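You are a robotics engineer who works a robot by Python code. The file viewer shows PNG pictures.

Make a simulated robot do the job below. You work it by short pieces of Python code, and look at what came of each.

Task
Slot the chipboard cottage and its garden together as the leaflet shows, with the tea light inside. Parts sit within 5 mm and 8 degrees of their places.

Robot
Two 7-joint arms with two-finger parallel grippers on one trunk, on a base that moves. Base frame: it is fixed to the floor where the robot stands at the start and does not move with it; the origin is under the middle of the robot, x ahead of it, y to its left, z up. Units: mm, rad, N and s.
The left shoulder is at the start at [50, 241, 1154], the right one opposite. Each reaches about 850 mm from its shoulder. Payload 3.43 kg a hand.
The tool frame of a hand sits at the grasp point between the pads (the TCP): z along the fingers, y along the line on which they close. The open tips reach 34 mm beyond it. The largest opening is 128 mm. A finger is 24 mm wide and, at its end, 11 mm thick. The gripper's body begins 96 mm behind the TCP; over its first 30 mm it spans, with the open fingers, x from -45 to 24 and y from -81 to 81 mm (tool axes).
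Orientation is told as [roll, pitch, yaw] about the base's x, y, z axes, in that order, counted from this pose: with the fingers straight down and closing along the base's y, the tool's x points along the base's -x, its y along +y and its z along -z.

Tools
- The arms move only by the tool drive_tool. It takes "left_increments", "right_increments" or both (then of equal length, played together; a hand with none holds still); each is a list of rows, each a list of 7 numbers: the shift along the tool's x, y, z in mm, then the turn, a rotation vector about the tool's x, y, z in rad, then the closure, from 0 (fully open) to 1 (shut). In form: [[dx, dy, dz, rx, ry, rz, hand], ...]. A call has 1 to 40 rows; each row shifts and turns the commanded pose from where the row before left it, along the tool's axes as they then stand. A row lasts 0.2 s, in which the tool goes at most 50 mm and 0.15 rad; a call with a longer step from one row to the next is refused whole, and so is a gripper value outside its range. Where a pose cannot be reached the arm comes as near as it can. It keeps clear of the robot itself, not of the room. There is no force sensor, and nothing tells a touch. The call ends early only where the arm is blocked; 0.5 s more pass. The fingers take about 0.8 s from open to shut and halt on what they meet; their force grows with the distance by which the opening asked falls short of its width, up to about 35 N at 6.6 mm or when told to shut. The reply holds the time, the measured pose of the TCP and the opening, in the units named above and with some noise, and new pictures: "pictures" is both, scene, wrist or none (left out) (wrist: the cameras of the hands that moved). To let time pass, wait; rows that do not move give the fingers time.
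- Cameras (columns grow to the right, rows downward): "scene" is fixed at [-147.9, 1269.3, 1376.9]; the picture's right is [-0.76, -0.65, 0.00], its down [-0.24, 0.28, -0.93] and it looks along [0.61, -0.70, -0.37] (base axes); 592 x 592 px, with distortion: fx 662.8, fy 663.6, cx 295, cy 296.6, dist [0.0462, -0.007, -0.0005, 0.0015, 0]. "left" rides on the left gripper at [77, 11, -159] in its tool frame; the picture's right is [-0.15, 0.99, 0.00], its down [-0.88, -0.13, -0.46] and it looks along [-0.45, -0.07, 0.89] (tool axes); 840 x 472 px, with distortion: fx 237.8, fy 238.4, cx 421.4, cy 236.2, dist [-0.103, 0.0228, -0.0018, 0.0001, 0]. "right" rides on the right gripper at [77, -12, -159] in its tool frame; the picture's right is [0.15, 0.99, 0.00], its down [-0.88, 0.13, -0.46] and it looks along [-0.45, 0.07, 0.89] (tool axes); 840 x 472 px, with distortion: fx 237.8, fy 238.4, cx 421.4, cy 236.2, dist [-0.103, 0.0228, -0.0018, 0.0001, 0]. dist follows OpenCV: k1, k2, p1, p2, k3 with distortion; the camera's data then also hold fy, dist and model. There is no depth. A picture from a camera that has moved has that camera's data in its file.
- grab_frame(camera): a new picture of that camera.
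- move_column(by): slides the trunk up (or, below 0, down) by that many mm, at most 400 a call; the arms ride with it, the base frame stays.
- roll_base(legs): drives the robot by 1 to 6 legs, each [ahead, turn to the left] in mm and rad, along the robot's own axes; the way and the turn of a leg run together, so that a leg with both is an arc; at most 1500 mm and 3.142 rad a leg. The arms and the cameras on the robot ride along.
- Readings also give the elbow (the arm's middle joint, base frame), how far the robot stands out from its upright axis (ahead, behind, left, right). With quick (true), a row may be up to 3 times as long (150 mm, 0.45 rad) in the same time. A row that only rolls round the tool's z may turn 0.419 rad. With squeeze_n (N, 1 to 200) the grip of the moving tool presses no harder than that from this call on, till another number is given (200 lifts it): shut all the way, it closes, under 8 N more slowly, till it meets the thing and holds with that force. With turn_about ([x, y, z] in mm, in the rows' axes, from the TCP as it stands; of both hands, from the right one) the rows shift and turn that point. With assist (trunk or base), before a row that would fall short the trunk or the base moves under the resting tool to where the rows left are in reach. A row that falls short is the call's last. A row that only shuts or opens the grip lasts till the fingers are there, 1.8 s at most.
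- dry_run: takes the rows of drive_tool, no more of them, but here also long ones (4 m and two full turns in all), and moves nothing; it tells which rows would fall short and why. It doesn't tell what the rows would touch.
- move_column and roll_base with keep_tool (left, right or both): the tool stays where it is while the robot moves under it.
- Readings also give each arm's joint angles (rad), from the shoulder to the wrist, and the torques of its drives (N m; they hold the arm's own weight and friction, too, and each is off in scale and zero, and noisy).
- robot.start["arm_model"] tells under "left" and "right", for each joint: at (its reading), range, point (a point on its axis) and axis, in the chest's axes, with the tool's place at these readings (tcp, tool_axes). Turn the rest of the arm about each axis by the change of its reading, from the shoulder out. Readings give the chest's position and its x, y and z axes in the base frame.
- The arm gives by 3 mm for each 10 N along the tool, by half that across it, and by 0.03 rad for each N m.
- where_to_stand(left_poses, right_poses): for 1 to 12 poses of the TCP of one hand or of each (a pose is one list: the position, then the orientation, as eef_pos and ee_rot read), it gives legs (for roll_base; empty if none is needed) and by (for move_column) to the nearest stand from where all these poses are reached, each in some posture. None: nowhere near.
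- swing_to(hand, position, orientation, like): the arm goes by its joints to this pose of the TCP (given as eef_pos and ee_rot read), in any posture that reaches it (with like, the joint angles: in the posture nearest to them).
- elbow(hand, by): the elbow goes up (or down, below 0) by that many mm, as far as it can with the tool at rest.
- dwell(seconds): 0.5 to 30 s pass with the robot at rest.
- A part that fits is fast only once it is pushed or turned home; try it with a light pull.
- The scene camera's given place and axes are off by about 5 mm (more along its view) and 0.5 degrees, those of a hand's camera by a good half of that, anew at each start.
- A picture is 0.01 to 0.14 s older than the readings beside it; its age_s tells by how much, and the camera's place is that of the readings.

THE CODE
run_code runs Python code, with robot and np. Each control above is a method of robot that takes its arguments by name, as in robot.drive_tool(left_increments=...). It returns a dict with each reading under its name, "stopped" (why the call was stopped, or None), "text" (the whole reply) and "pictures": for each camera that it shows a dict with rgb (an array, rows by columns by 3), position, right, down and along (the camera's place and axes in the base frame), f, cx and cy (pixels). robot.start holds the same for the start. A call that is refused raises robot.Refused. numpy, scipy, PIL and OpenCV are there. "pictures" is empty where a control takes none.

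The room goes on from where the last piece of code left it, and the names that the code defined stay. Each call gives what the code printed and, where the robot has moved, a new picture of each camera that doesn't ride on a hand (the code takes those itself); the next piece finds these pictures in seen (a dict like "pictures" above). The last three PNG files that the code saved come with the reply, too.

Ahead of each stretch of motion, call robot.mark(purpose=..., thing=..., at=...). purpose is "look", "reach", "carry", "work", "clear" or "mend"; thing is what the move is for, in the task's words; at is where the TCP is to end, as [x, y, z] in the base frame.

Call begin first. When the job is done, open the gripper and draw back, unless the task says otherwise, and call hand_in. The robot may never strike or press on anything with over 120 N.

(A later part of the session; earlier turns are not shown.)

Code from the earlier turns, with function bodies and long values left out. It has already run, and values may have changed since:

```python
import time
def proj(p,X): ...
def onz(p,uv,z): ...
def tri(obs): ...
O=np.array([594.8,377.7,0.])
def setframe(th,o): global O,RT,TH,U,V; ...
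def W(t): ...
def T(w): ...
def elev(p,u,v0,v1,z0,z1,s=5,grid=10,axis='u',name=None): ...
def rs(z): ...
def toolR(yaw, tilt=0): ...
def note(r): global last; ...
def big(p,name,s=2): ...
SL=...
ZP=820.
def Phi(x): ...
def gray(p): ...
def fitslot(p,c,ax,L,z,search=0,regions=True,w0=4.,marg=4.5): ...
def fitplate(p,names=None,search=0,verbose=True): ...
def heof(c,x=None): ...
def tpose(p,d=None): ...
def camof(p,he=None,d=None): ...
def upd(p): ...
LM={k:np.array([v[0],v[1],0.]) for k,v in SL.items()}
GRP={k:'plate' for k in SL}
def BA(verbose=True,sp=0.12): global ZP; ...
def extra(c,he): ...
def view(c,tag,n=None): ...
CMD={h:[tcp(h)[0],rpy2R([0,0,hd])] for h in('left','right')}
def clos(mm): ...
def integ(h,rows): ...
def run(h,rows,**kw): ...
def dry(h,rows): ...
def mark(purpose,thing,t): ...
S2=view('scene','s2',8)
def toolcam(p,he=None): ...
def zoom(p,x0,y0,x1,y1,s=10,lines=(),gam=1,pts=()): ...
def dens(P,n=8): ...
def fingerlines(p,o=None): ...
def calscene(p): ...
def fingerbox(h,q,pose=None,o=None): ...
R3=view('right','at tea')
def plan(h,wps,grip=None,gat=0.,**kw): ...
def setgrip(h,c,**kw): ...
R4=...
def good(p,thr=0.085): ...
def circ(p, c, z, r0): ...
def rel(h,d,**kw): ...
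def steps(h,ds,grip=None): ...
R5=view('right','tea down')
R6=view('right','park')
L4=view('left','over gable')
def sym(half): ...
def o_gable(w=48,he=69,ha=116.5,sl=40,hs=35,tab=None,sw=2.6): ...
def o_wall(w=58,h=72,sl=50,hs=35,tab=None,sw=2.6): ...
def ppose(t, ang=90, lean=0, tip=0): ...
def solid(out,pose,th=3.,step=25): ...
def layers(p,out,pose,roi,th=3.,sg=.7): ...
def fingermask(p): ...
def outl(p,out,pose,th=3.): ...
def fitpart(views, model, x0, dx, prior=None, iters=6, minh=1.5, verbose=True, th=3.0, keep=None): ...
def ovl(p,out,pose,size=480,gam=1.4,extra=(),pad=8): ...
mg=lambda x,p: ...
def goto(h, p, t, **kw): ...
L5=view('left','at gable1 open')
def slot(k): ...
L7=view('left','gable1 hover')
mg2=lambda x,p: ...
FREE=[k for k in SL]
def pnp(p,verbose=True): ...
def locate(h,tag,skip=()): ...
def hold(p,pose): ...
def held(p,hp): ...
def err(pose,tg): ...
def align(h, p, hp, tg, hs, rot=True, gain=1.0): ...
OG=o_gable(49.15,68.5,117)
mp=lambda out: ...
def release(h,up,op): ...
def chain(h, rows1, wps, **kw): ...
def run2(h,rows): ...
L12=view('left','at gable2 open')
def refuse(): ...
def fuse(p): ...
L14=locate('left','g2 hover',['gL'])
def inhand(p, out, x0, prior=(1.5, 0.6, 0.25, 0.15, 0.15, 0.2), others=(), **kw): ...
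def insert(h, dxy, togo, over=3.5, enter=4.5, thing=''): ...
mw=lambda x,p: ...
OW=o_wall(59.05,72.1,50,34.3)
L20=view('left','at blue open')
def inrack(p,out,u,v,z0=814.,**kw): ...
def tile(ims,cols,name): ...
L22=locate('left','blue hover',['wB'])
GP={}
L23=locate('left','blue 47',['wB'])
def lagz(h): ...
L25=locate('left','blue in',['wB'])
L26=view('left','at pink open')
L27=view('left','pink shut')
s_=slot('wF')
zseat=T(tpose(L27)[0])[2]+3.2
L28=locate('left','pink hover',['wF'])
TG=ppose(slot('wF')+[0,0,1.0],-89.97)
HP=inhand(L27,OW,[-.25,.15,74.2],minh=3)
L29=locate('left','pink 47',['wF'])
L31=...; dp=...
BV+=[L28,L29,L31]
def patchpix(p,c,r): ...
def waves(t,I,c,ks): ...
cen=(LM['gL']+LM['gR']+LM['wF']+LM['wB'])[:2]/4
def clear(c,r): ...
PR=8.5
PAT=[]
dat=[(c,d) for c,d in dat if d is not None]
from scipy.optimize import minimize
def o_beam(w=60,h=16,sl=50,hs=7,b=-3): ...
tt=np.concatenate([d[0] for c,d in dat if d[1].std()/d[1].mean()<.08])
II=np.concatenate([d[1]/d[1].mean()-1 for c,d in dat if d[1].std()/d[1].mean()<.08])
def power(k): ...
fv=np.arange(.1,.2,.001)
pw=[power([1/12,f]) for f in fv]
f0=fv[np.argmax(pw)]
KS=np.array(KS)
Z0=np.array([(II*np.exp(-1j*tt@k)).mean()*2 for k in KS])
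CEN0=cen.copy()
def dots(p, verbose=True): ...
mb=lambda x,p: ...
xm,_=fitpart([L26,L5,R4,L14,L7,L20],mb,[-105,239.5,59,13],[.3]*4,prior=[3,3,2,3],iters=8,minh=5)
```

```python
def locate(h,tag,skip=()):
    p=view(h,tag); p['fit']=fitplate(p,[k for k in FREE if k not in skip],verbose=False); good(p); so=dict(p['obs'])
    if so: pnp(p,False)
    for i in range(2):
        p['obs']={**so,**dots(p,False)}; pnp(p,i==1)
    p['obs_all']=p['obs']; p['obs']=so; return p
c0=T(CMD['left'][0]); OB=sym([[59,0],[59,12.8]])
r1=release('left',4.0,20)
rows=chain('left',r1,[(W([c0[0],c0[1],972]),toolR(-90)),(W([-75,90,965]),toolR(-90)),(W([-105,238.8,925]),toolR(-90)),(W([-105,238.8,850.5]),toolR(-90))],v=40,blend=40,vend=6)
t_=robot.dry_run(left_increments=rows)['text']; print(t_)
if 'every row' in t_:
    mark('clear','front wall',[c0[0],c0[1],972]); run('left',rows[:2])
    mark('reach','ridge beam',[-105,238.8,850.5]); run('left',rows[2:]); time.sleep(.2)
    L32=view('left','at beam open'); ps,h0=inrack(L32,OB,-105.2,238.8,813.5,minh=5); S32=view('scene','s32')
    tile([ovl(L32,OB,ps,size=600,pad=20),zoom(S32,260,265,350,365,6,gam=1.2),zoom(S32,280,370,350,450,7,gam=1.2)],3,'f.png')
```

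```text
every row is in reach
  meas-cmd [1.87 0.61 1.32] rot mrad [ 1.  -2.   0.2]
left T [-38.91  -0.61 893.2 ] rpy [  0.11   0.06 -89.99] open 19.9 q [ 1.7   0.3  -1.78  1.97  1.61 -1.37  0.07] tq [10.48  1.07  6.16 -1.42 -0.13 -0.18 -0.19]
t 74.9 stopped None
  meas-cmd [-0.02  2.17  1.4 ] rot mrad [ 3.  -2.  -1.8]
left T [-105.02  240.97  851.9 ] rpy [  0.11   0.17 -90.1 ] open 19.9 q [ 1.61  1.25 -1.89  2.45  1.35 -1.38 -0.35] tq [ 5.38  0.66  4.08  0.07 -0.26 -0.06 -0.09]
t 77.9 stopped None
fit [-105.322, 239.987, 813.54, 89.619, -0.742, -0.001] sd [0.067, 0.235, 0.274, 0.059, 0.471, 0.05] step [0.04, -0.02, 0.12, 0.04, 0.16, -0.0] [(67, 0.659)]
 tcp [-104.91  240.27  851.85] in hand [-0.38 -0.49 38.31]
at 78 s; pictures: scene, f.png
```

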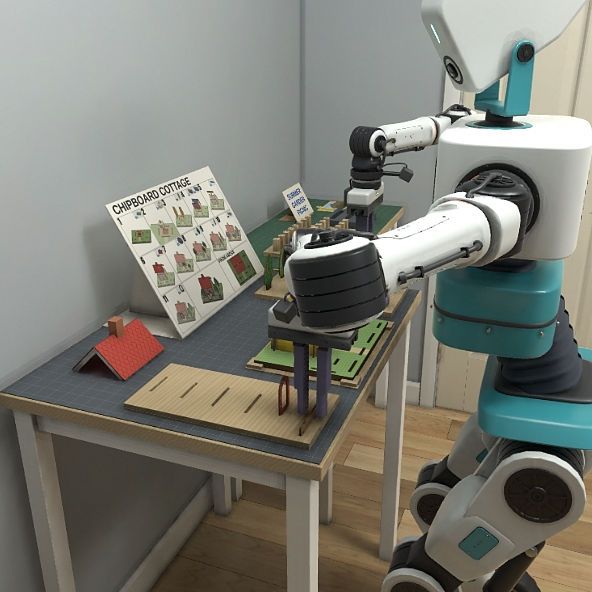

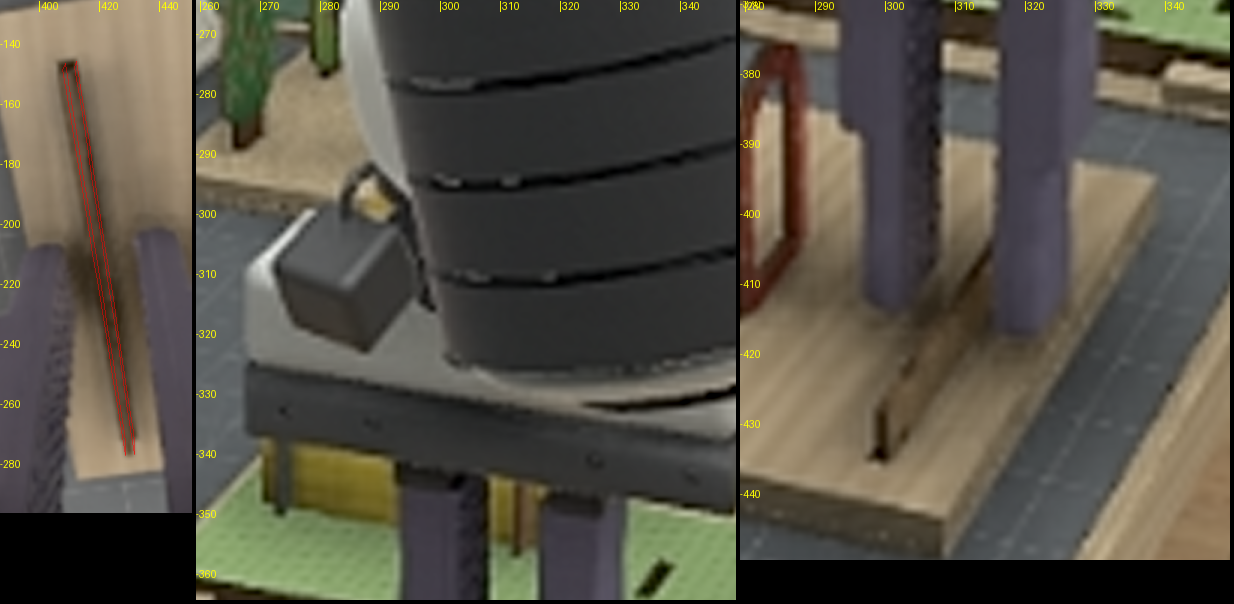

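```python
run('left',steps('left',[[0,0,-1.5]])+[[0,0,0,0,0,0,1.]]); L33=view('left','beam shut')
zg=T(tpose(L33)[0])[2]; c0=T(CMD['left'][0]); cen=(LM['gL']+LM['gR']+LM['wF']+LM['wB'])[:2]/4
if 0.8<last['left_opening']<4:
    mark('carry','ridge beam',[cen[0],cen[1],958])
    rows=plan('left',[(W([c0[0],c0[1],905]),toolR(-90)),(W([-75,170,1000]),toolR(-90)),(W([cen[0],cen[1],1002]),toolR(-90)),(W([cen[0],cen[1],982]),toolR(-90))],v=36,blend=36,vend=5)
    run('left',rows); time.sleep(.3)
    L34=locate('left','beam hover'); R34=locate('right','beam hover',['t1','fL']); S34=view('scene','s34'); print(zg,T(tpose(L34)[0]))
    tile([zoom(L34,365,120,485,300,5,[],1.4),elev(R34,cen[0]-1.5,-75,75,905,975,7),zoom(S34,275,255,330,315,9,gam=1.3)],2,'f.png')
```

```text
meas-cmd [ 0.06  1.5  -0.1 ] rot mrad [1.  0.  0.2]
left T [-104.94  240.3   848.9 ] rpy [  0.     0.06 -89.99] open 2.0 q [ 1.6   1.25 -1.9   2.45  1.34 -1.38 -0.35] tq [ 6.47 -0.01  4.87 -0.65 -0.7  -0.08 -0.17]
t 78.7 stopped None
  meas-cmd [0.74 0.4  1.3 ] rot mrad [ 3.  -2.   0.2]
left T [  0.75  -0.58 983.3 ] rpy [  0.11   0.17 -89.99] open 2.0 q [ 1.84  0.3  -1.66  1.8   1.82 -1.51 -0.1 ] tq [10.8   1.27  6.07 -1.5  -0.19 -0.07 -0.1 ]
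t 81.6 stopped None
 pnp left 43 d [ 0.03  0.   -0.12  0.22 -0.08  0.87] rms 0.063
 pnp right 60 d [ 0.3   0.07  0.42  0.09  0.03 -0.07] rms 0.046
849.2141874455308 [  0.34  -0.71 983.21]
at 82 s; pictures: scene, f.png
```

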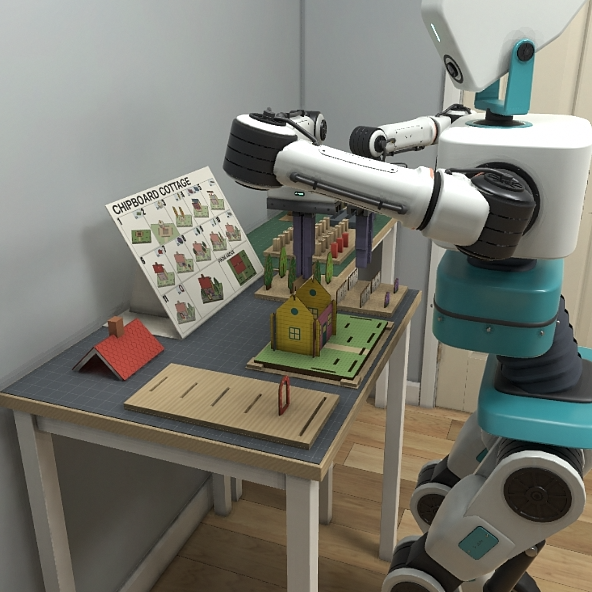

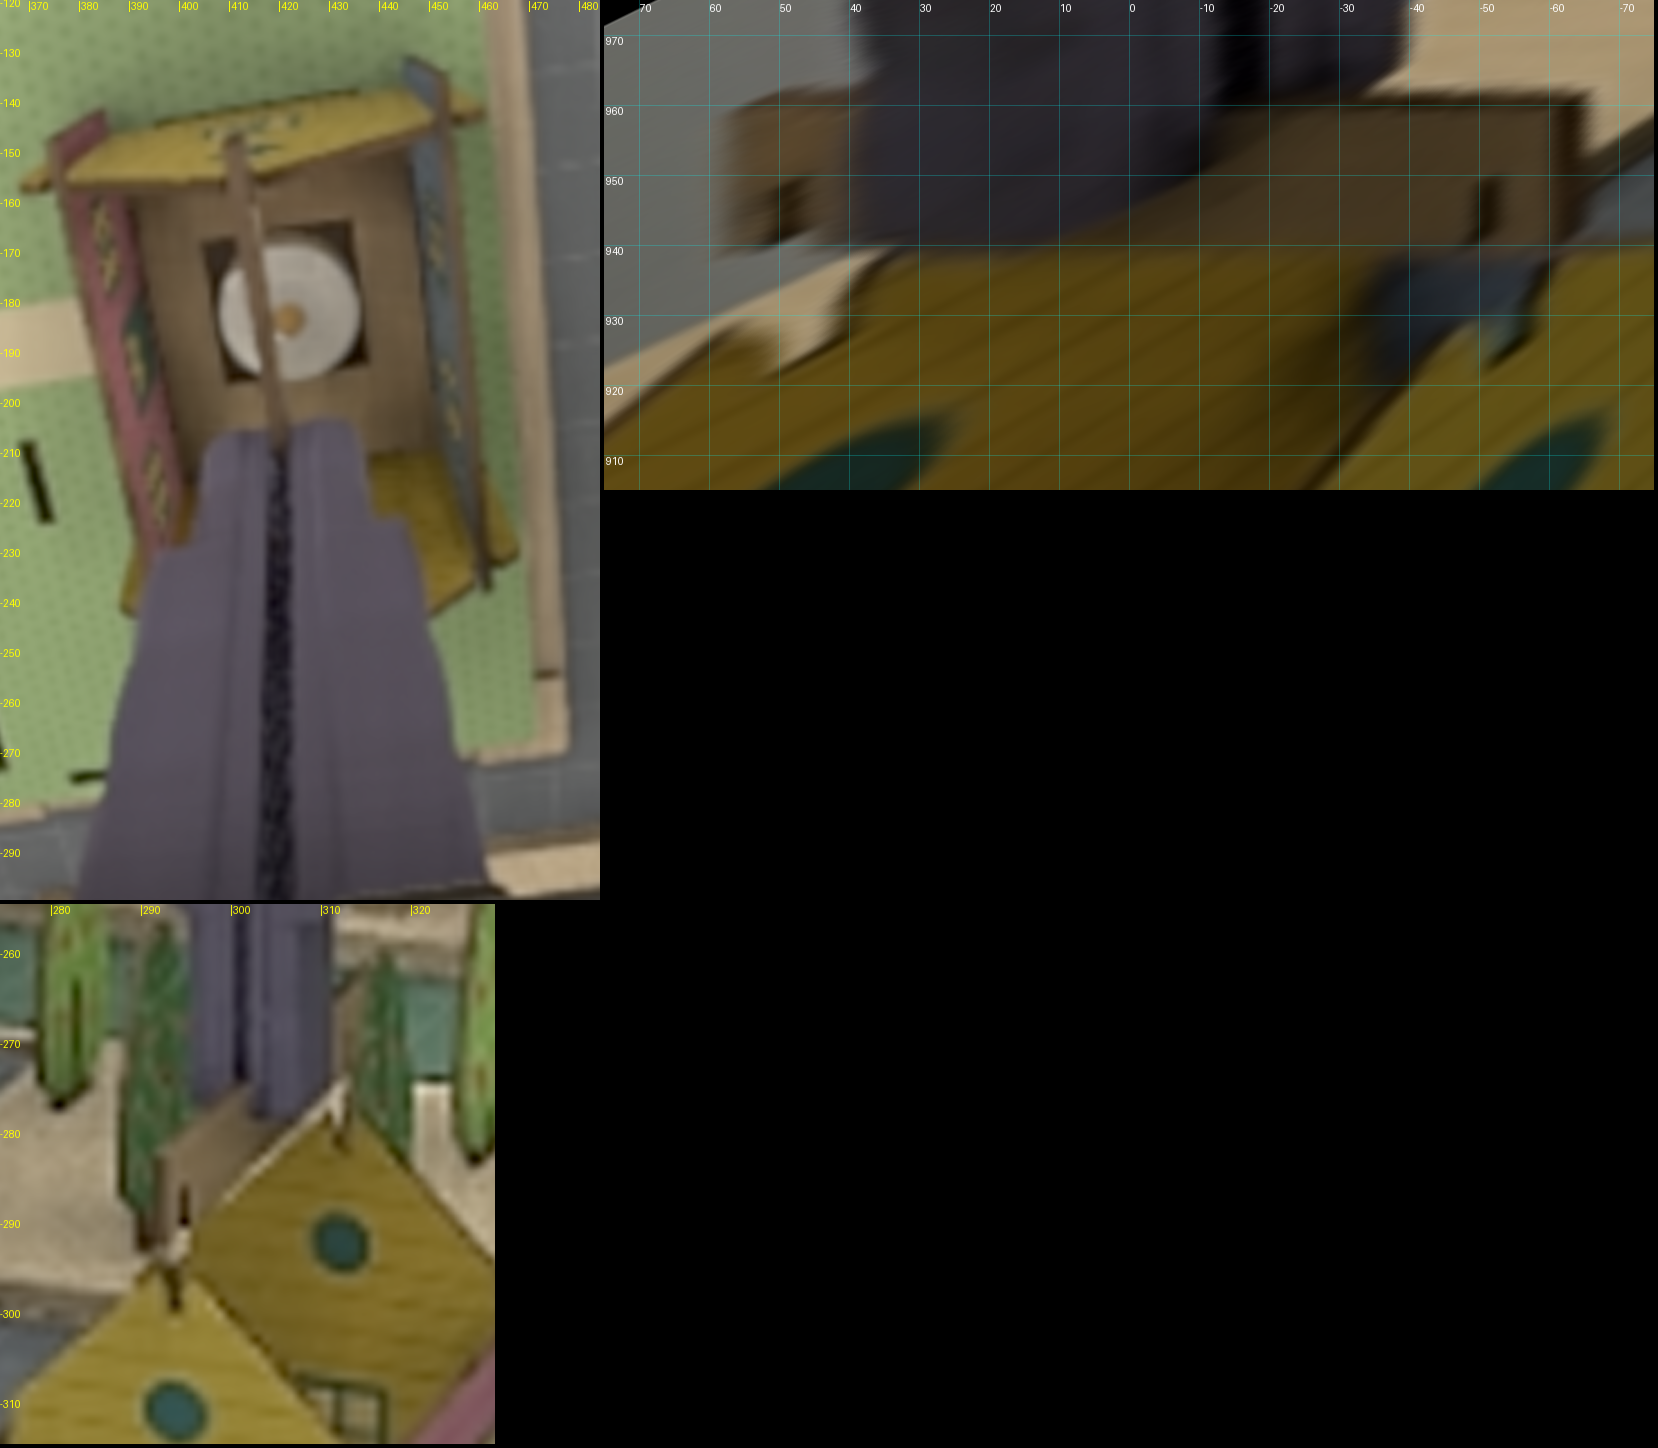

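```python
OB2=o_beam(59,12.8,50,1.8,-9)
HP=inhand(L34,OB2,[-.38,.1,35.7],prior=(1.,.6,.3,.15,.15,.3),others=[R34],minh=-20)
bp=held(L34,HP); print('beam',T(bp[0]),'cen',cen)
for k in('gL','gR'):
    x,_=fitpart([L34,R34,L28,L22][:4 if k=='gL' else 2],mp(OG),[*slot(k)[:2],817.,0,0,0],[.3]*6,prior=[.5,.3,.5,.3,1.5,.3],iters=8,minh=20,keep=lambda loc,p:np.abs(loc[:,0])<36); GP[k]=mp(OG)(x,0)[1]
    print(k,'notch at',T(GP[k][0]+GP[k][1]@[0,0,108]))
tile([zoom(L34,375,130,465,190,12,[(l,(255,0,0,110)) for l in outl(L34,OG,GP['gL'])]+[(l,(0,255,255,130)) for l in outl(L34,OB2,bp)],1.4),ovl(R34,OB2,bp,size=850,pad=22,gam=1.9,extra=[(l,(0,255,255,110)) for k in GP for l in outl(R34,OG,GP[k])])],2,'f.png')
```

```text
fit [-0.869, 0.607, 35.815, 0.609, -0.348, -1.199] sd [0.118, 0.052, 0.068, 0.103, 0.122, 0.096] step [-0.03, 0.0, 0.02, 0.23, 0.12, -0.13] [(33, 0.5), (111, 0.753)]
beam [  1.    -1.44 947.39] cen [ 0.01 -0.98]
fit [-0.175, 48.343, 817.795, -0.537, -0.274, -0.925] sd [0.083, 0.085, 0.051, 0.027, 0.084, 0.074] step [-0.01, -0.05, -0.0, 0.03, -0.04, -0.03] [(40, 0.898), (41, 0.904), (38, 0.966), (34, 0.79)]
gL notch at [ -1.17  48.65 925.79]
fit [0.982, -51.015, 817.479, -0.15, -1.952, 0.181] sd [0.368, 0.278, 0.396, 0.207, 0.512, 0.269] step [-0.02, 0.09, 0.83, -0.04, 0.89, 0.05] [(2, 0.109), (13, 0.967)]
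gR notch at [  1.18 -48.91 925.46]
at 82 s; pictures: f.png
```

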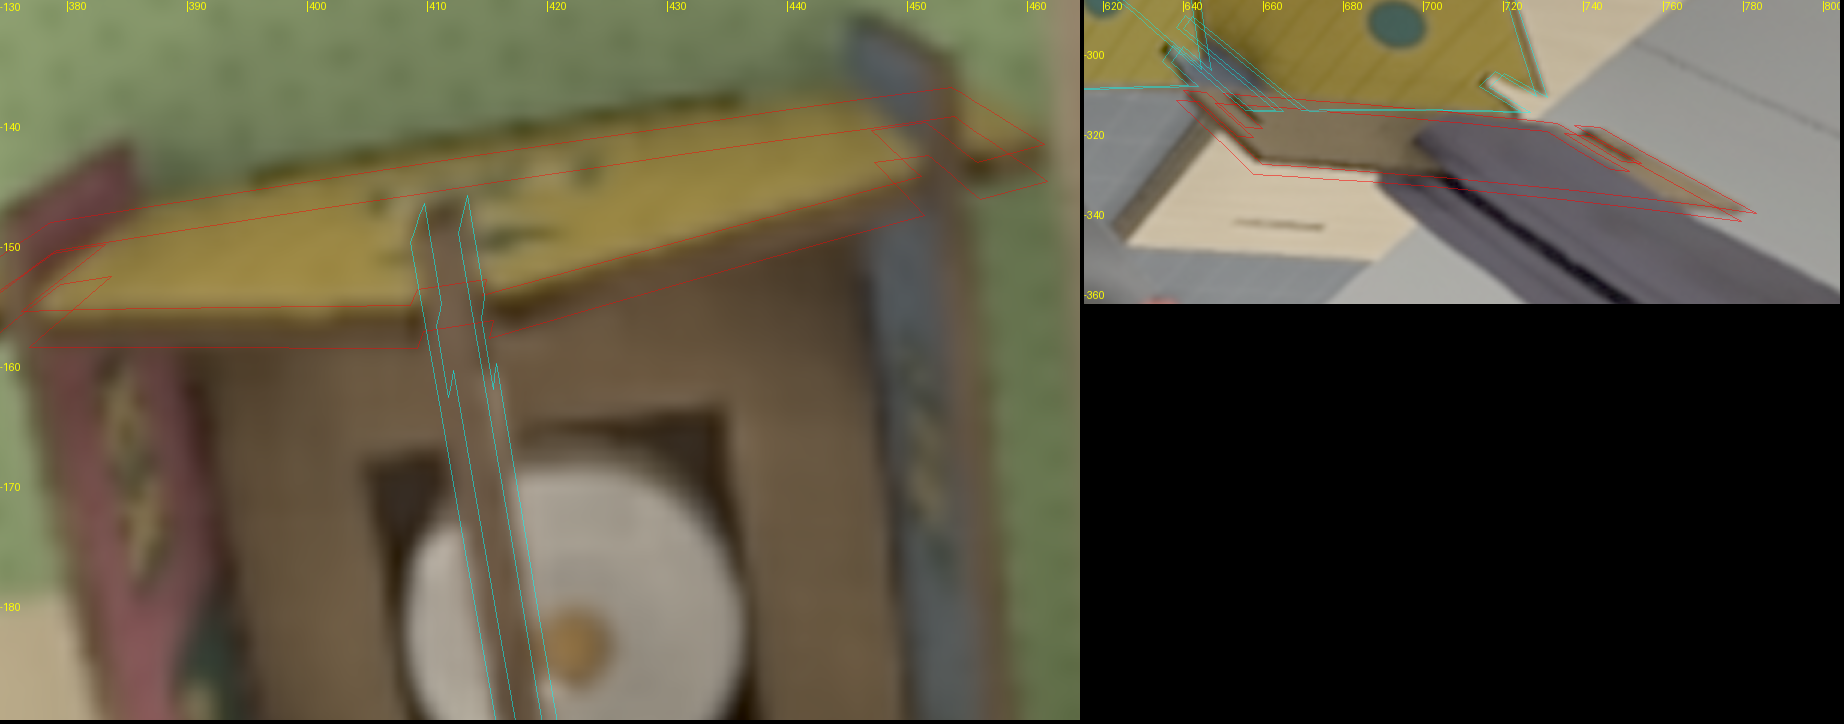

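```python
mark('work','ridge beam',[cen[0],cen[1],955.5])
tq0=last['left_joint torques'][0]
run('left',steps('left',[[-.7,.1,-3],[0,0,-5],[0,0,-5],[0,0,-4],[0,0,-3],[0,0,-2.5]]))
print(lagz('left'),last['left_joint torques'][0]-tq0)
if last['left_joint torques'][0]-tq0>-1.1:
    run('left',steps('left',[[0,0,-3],[0,0,-2.5],[0,0,-2]])); time.sleep(.2)
L35=locate('left','beam in'); R35=locate('right','beam in',['t1','fL']); S35=view('scene','s35'); print(T(tpose(L35)[0]))
tile([zoom(L35,375,130,465,200,8,[],1.4),elev(R35,cen[0]-1.5,-75,75,895,955,7),zoom(S35,275,255,330,315,9,gam=1.3)],2,'f.png')
```

```text
meas-cmd [ 0.61 -0.57  0.4 ] rot mrad [ 3.  -2.  -1.8]
left T [ -0.09  -1.45 959.9 ] rpy [  0.11   0.17 -90.1 ] open 2.0 q [ 1.8   0.3  -1.68  1.82  1.78 -1.48 -0.08] tq [10.47  1.24  5.96 -1.73 -0.16 -0.04 -0.18]
t 83.1 stopped None
0.39999999999997726 -0.33000000000000007
  meas-cmd [ 0.04 -0.69  3.8 ] rot mrad [ 0.  -6.   0.2]
left T [ -0.66  -1.57 955.8 ] rpy [  0.34   0.   -89.99] open 2.0 q [ 1.81  0.3  -1.7   1.82  1.77 -1.46 -0.08] tq [ 7.76  1.11  3.15 -1.29 -0.3   0.08 -0.12]
t 84.0 stopped None
 pnp left 42 d [-0.19  0.3   0.63  0.53  0.27  0.83] rms 0.065
 pnp right 61 d [ 0.33  0.06  0.44  0.02 -0.01 -0.01] rms 0.045
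[ -0.84  -1.37 956.63]
at 84 s; pictures: scene, f.png
```

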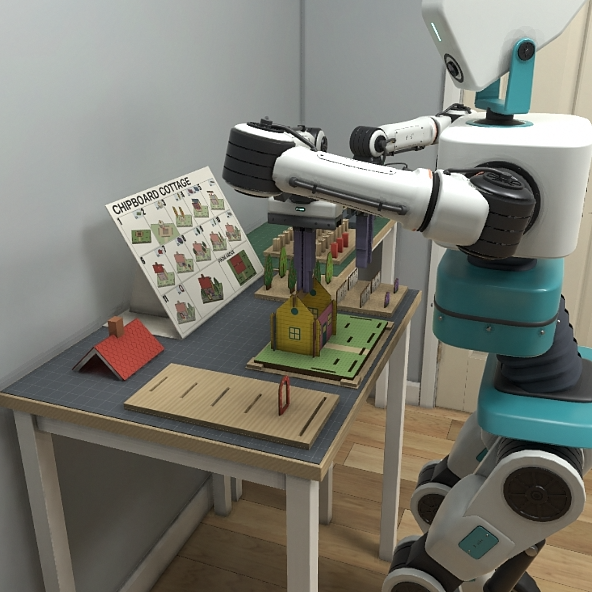

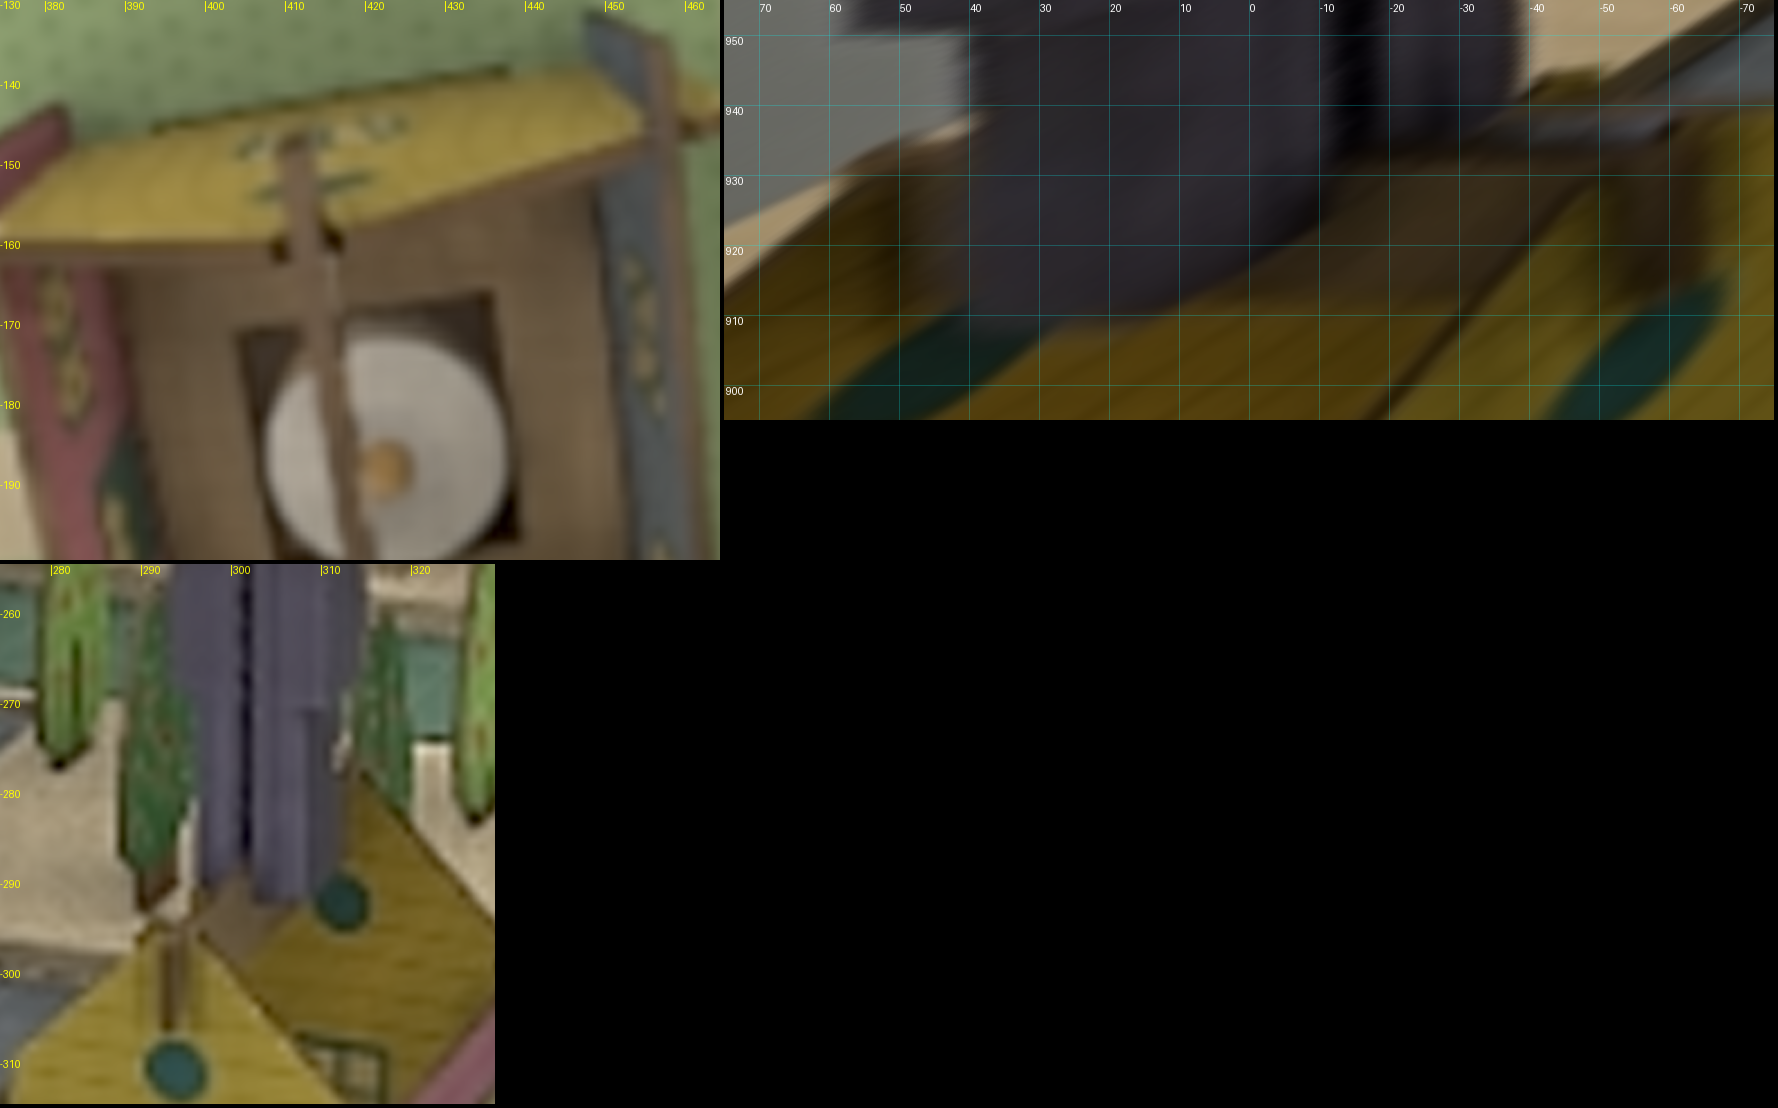

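```python
BV+=[L34]
tile([zoom(L4,505,148,610,272,6,gam=1.3),zoom(L12,470,150,600,305,5,gam=1.3),zoom(R3,570,285,700,405,5,gam=1.5),zoom(S2,66,308,172,388,9,gam=1.3),zoom(L20,540,140,690,300,4,gam=1.3)],3,'f.png')
```

```text
at 84 s; pictures: f.png
```

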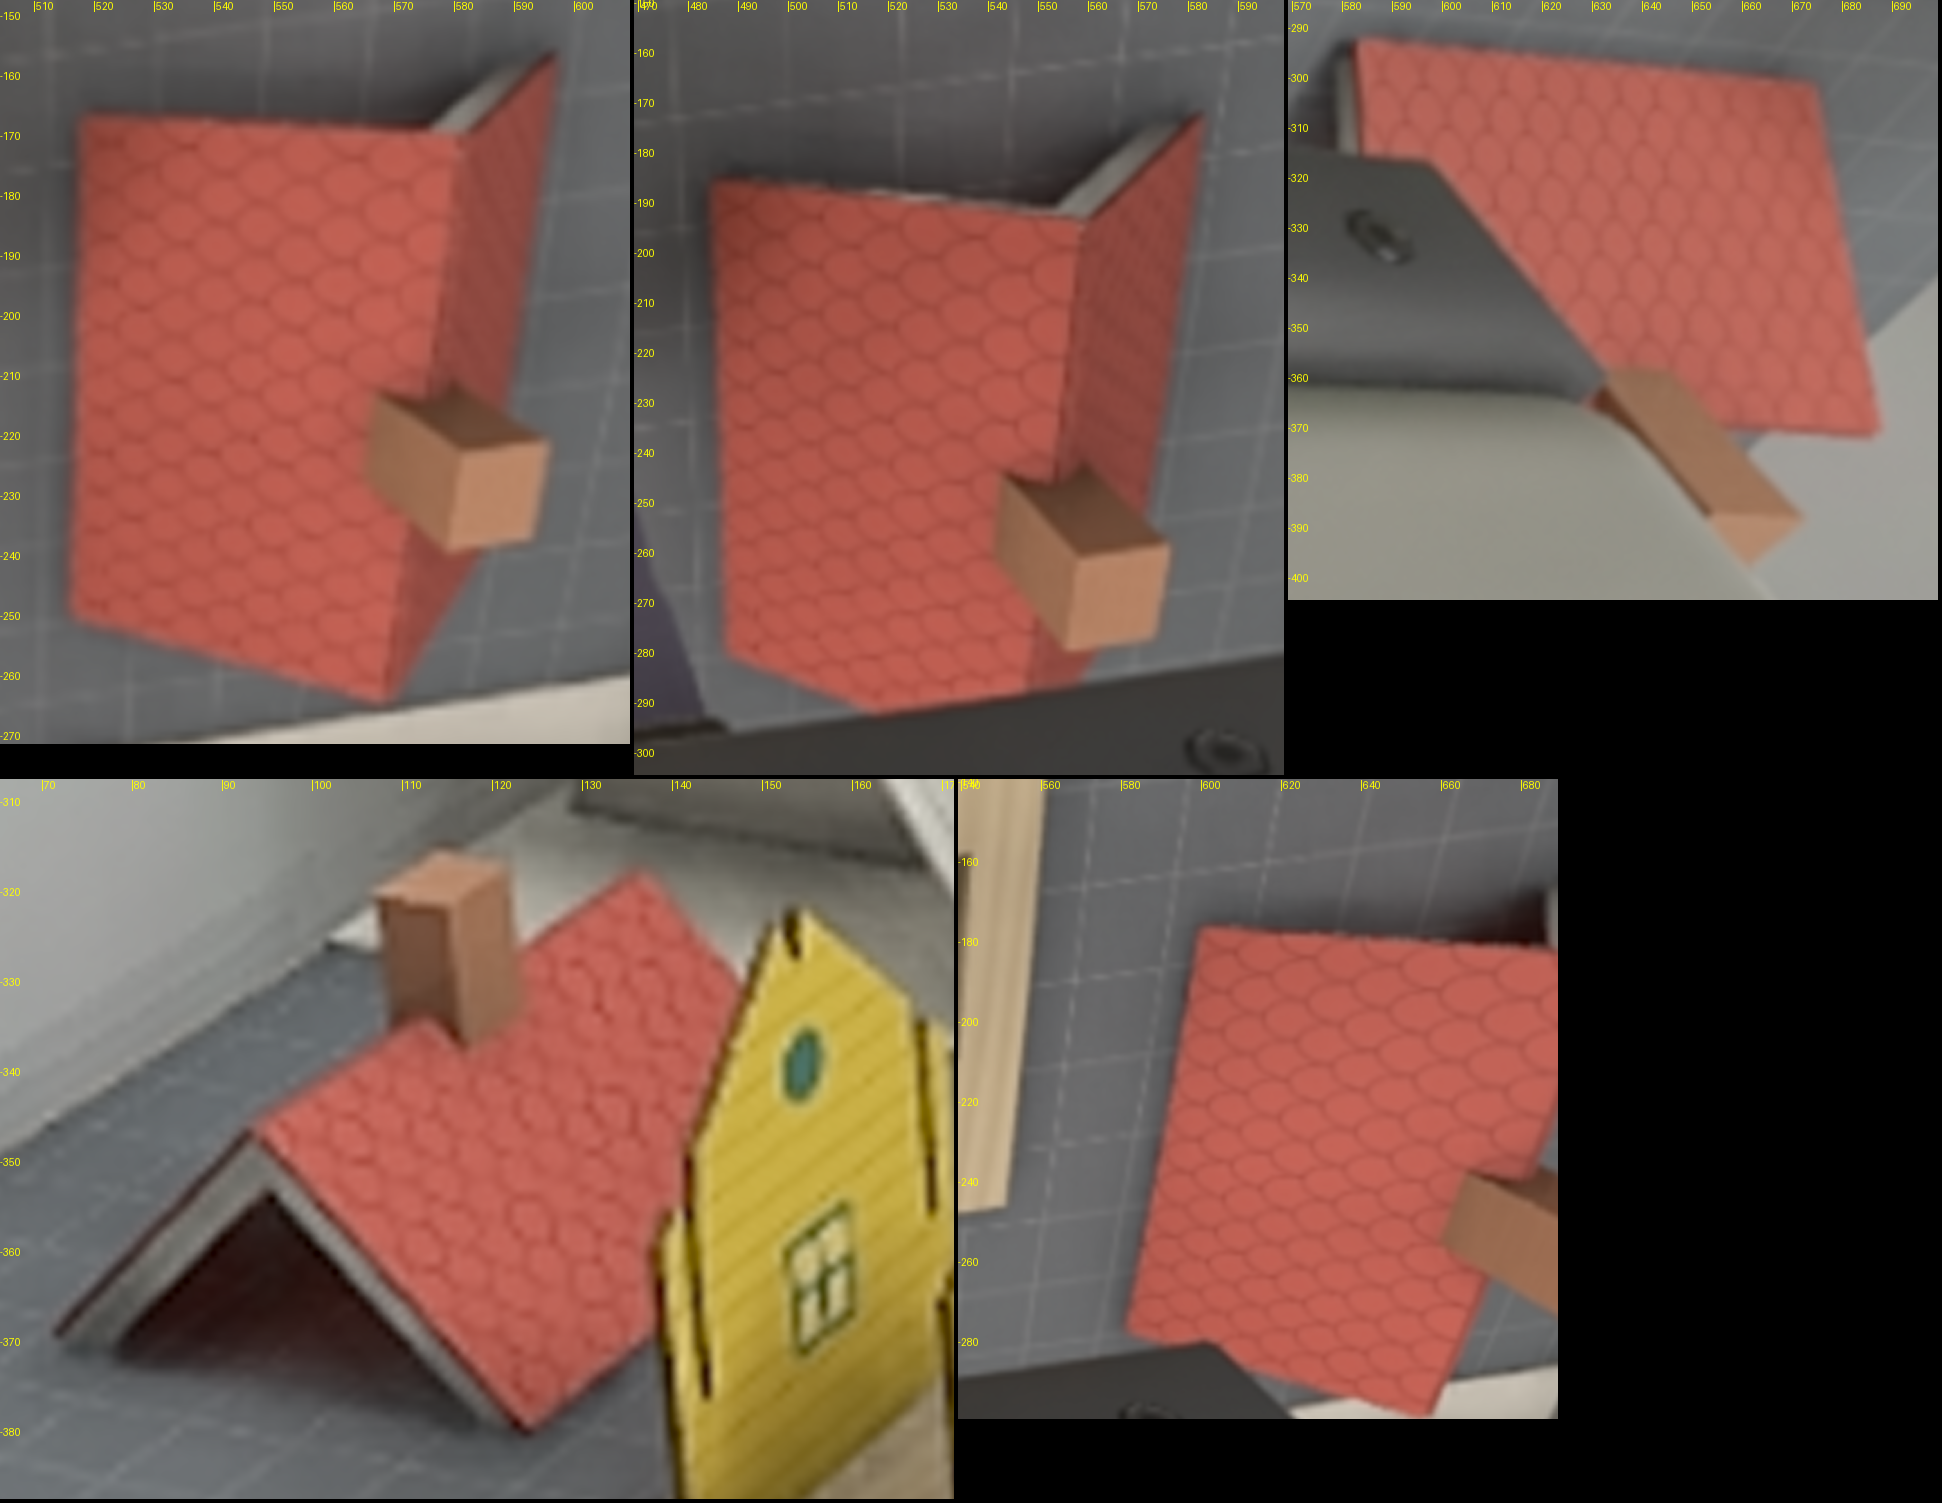

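```python
def zz(x,y,ox,oy,x0,y0,s): return np.array([(x-ox+.5)/s-.5+x0,(y-oy+.5)/s-.5+y0])
a=lambda x,y:(L4,zz(x,y,0,0,505,148,6)); b=lambda x,y:(L12,zz(x,y,634,0,470,150,5)); c=lambda x,y:(R3,zz(x,y,1288,0,570,285,5)); d=lambda x,y:(S2,zz(x,y,0,779,66,308,9)); e=lambda x,y:(L20,zz(x,y,958,779,540,140,4))
for p in (L4,L12,R3,L20): upd(p)
RP={'eaveFL':[a(80,112),b(711,178),c(1815,83),d(527,1434),e(1199,925)],'eaveFR':[a(70,616),b(726,657),c(1357,38),e(1127,1330)],'ridgeL':[a(463,133),b(1085,219),c(1883,436),d(257,1130)],'ridgeR':[a(385,706),d(643,868),e(1432,1416)],'eaveBL':[a(557,50),b(1203,113),d(52,1336)],
'chFL':[a(462,451),b(1078,559),c(1805,516),d(451,905)],'chBL':[a(551,440),b(1171,542),d(375,893)],'chFR':[a(447,553),b(1066,652),c(1709,515),d(511,864)],'chBR':[a(532,538),b(1155,637),d(440,851)]}
RX={}
for k,o in RP.items(): X,r_=tri(o); RX[k]=T(X); print(k,T(X),np.round(r_,1))
```

```text
eaveFL [250.82 238.17 805.35] [0.4 0.4 0.1 0.2 0.6]
eaveFR [251.14 103.69 806.12] [0.3 0.9 0.6 1. ]
ridgeL [307.21 237.9  861.73] [0.5 0.1 0.2 0.3]
ridgeR [306.91 105.56 863.82] [0.7 0.6 1.5]
eaveBL [364.67 238.12 805.5 ] [0.6 0.4 0.3]
chFL [298.85 181.53 887.5 ] [0.9 0.5 0.5 0.3]
chBL [316.66 182.17 888.07] [0.7 0.1 0.4]
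chFR [299.53 159.15 887.52] [0.3 0.3 0.1 0.1]
chBR [316.53 160.37 888.46] [0.6 0.2 0.4]
at 84 s; pictures: none, as the robot has not moved
```

```python
c0=T(CMD['left'][0]); TI=18.
Rg=toolR(0,TI); print(RT.T@Rg[:,2])
pg=W([307.7,170.9,866.5])-34*Rg[:,2]; print(T(pg))
r1=release('left',3.2,20)
rows=chain('left',r1,[(W([c0[0],c0[1],995]),toolR(-90)),(pg+W([-12,0,70])-O,Rg),(pg,Rg)],v=40,w=.14,blend=36,vend=6,grip=clos(44),gat=.3)
t_=robot.dry_run(left_increments=rows)['text']; print(len(rows),t_)
if 'every row' in t_:
    mark('clear','ridge beam',[c0[0],c0[1],995]); run('left',rows[:2])
    mark('reach','roof',T(pg)); run('left',rows[2:]); time.sleep(.2)
    L36=view('left','at roof open'); S36=view('scene','s36')
    def rooflines(p,o,R=np.eye(3)):
        # o: middle of the ridge top (table frame)
        L=[[[-57,-67,-56.6],[0,-67,0],[57,-67,-56.6],[57,67,-56.6],[0,67,0],[-57,67,-56.6],[-57,-67,-56.6]],[[0,-67,0],[0,67,0]],[[-9,-11,26],[9,-11,26],[9,11,26],[-9,11,26],[-9,-11,26],[-9,-11,-9],[-9,11,-9],[-9,11,26]]]
        return [proj(p,W(dens(l)@R.T+o)) for l in L]
    ro=np.array([307.7,171,862.])
    tile([zoom(L36,310,130,530,300,5,rooflines(L36,ro),1.3),zoom(S36,66,290,172,388,8,rooflines(S36,ro),gam=1.3),zoom(S36,260,265,350,365,6,gam=1.2)],2,'f.png')
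```

```text
[ 0.31 -0.   -0.95]
[297.19 170.9  898.84]
19 every row is in reach
  meas-cmd [-0.31 -0.46  0.7 ] rot mrad [2.   4.   1.21]
left T [ -1.    -1.34 955.9 ] rpy [ -0.23   0.11 -89.93] open 19.6 q [ 1.8   0.3  -1.7   1.82  1.77 -1.46 -0.09] tq [10.25  1.1   6.07 -1.71 -0.2  -0.02 -0.21]
t 84.7 stopped None
  meas-cmd [ 0.56  0.85 -0.14] rot mrad [-1.9   0.16 -0.21]
left T [297.75 171.75 898.7 ] rpy [ -0.11 -17.99   0.02] open 43.6 q [ 1.62  0.34 -1.81  0.91  1.57 -1.16  0.59] tq [14.85  0.79  4.75 -1.56 -0.46  0.28 -0.1 ]
t 88.4 stopped None
at 88 s; pictures: scene, f.png
```

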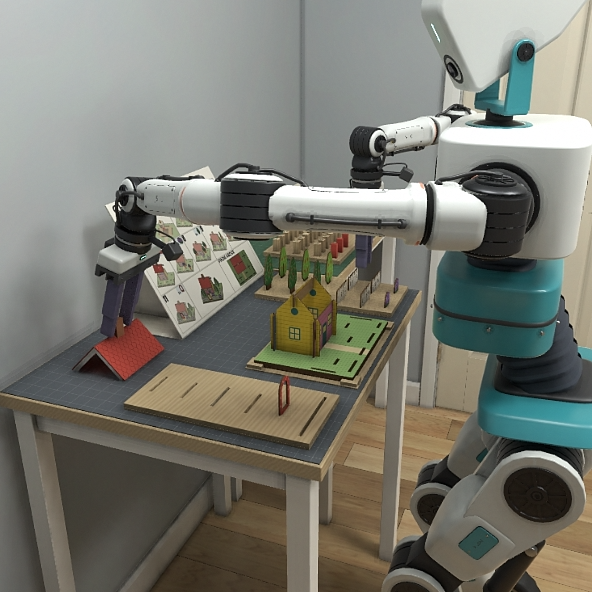

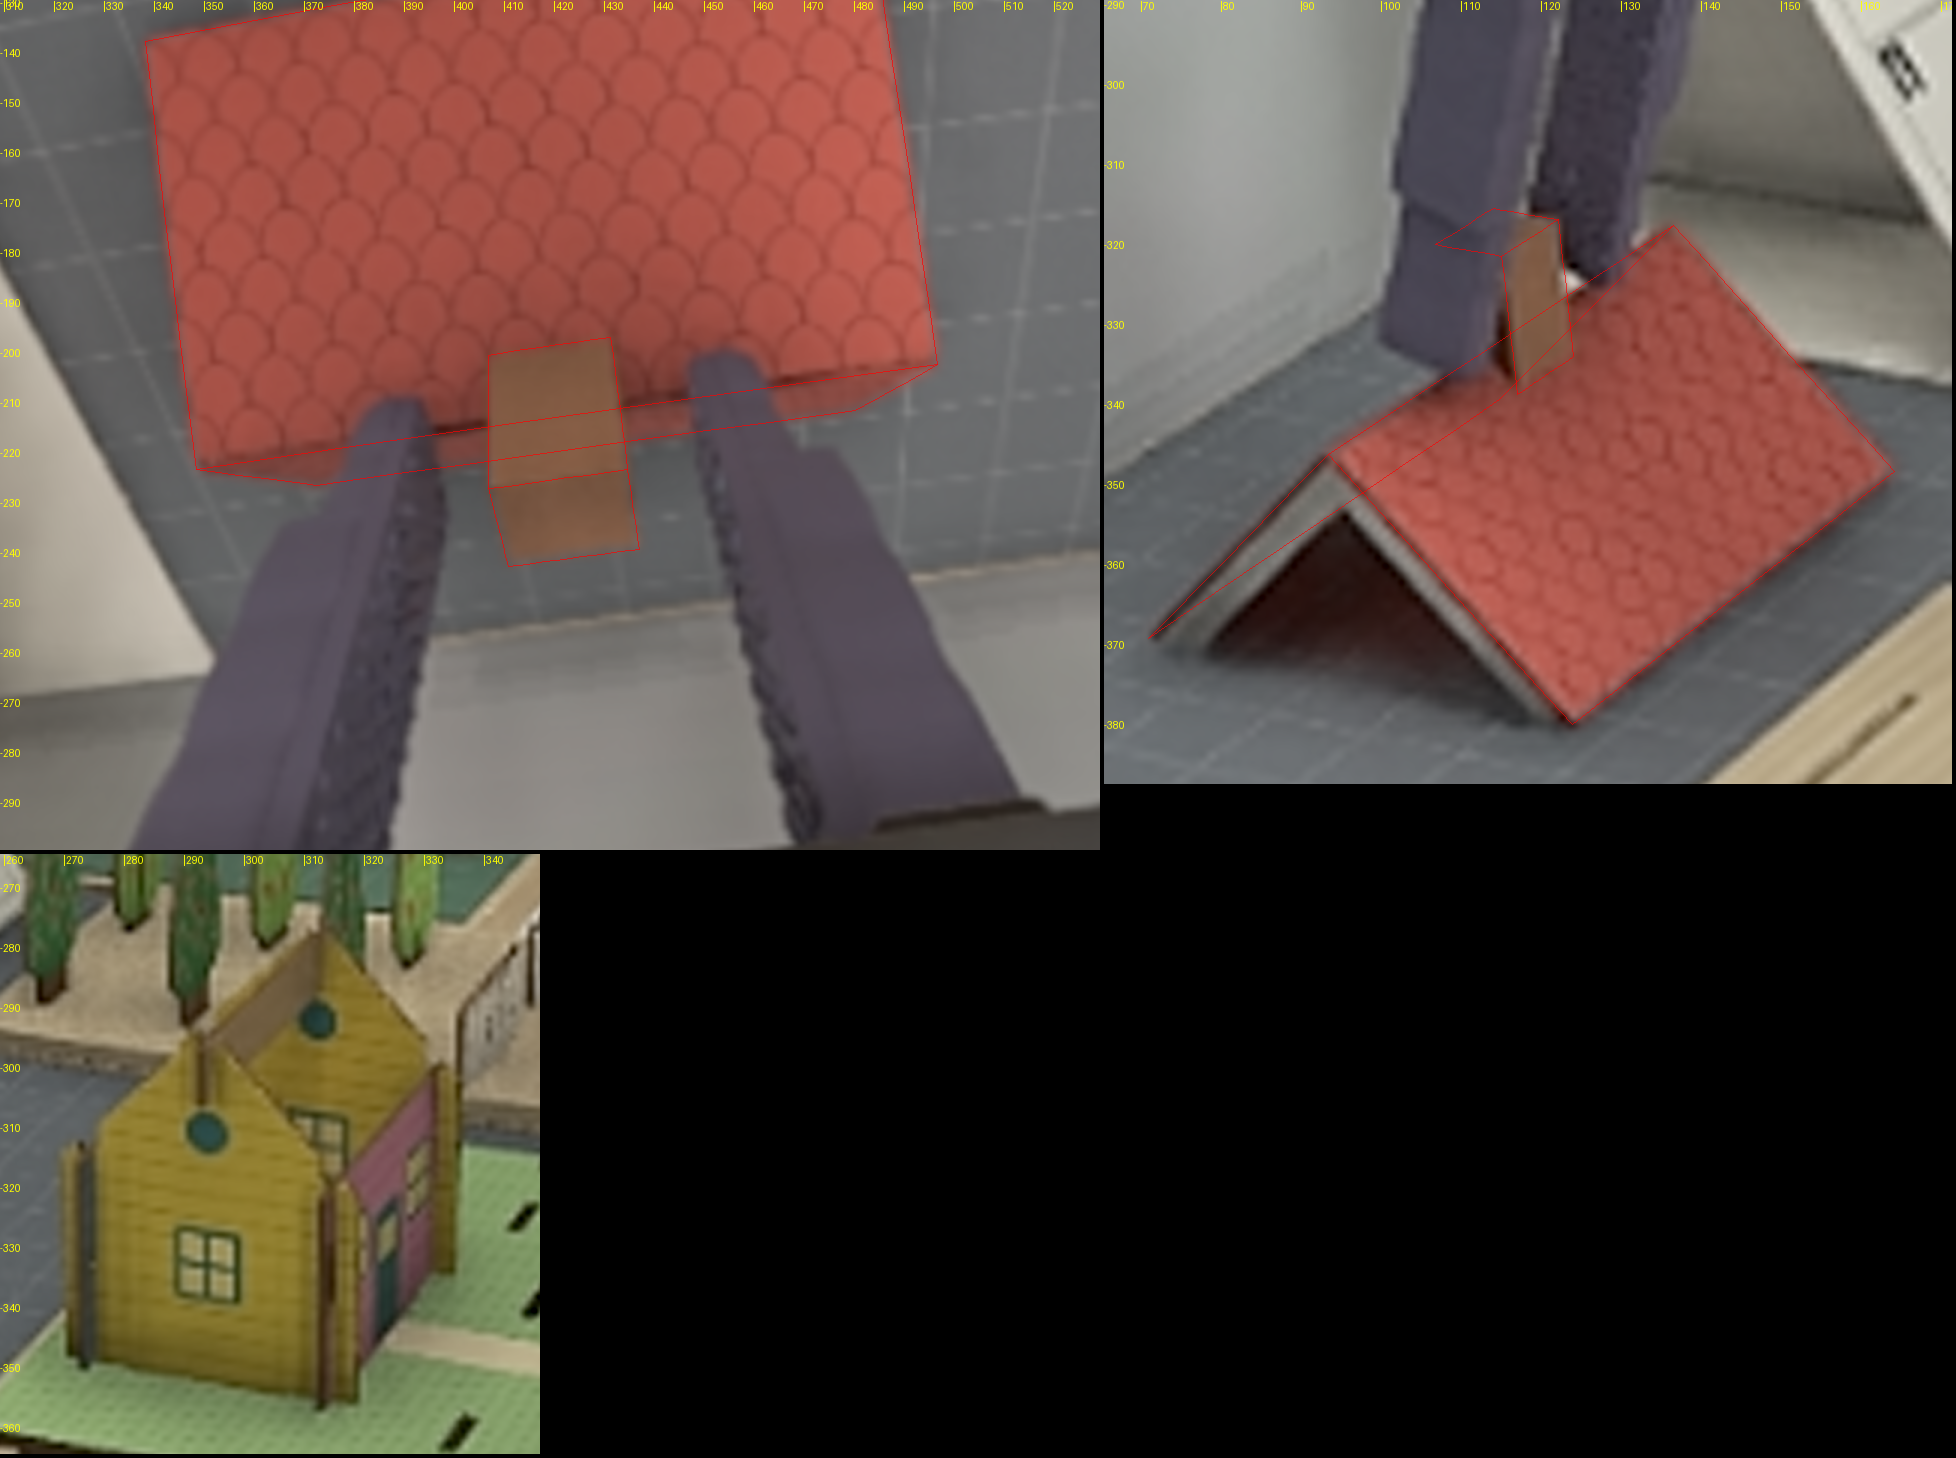

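```python
setgrip('left',1,squeeze_n=30); L37=view('left','roof shut')
HPr=hold(L36,(W(ro),RT)); print(HPr[0])
if 18<last['left_opening']<24:
    c0=CMD['left'][0]; seat=np.array([cen[0],cen[1],938.3]); dd=W(seat)-W([307.7,T(c0)[1]+.0,862.]); print(dd@RT)
    mark('carry','roof',T(c0+dd))
    rows=plan('left',[(c0+[0,0,55],Rg),(c0+dd*[.5,.5,0]+[0,0,152],Rg),(c0+dd*[1,1,0]+[0,0,152],Rg),(c0+dd+[0,0,20],Rg)],v=32,blend=44,vend=5)
    run('left',rows); time.sleep(.3)
    L38=locate('left','roof hover'); R38=locate('right','roof hover',['t1','fL']); S38=view('scene','s38')
    rp=held(L38,HPr); err(rp,(W(seat),RT)); o_,R_=T(rp[0]),RT.T@rp[1]
    tile([zoom(L38,310,90,530,260,4,rooflines(L38,o_,R_),1.3),zoom(S38,255,235,355,365,6,rooflines(S38,o_,R_),gam=1.3),zoom(R38,570,215,830,400,4,rooflines(R38,o_,R_),gam=1.5)],2,'f.png')
```

```text
meas-cmd [0.65 0.5  0.06] rot mrad [-1.9  -1.84 -0.21]
left T [297.84 171.4  898.9 ] rpy [ -0.11 -18.11   0.02] open 20.8 q [ 1.62  0.34 -1.81  0.91  1.57 -1.16  0.59] tq [14.76  0.48  4.87 -1.35 -0.33  0.27 -0.17]
t 89.8 stopped None
[ 1.94 -0.8  38.06]
[-307.69 -171.88   76.3 ]
  meas-cmd [ 0.38 -0.65  1.26] rot mrad [-0.94 -2.84  4.1 ]
left T [-10.12  -1.63 996.4 ] rpy [ -0.06 -18.16   0.25] open 20.8 q [ 2.02  0.3  -1.74  2.08  1.62 -1.4   1.76] tq [ 9.17  1.04  5.35 -2.02 -0.72 -0.12 -0.12]
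t 93.8 stopped None
 pnp left 56 d [ 0.63  0.23  0.56  0.12 -0.4  -1.32] rms 0.053
 pnp right 58 d [ 0.14 -0.28  0.21  0.03  0.13  0.03] rms 0.050
 to go [ -0.38   1.04 -21.78] mrad [-0.8   1.95 -1.01]
at 94 s; pictures: scene, f.png
```

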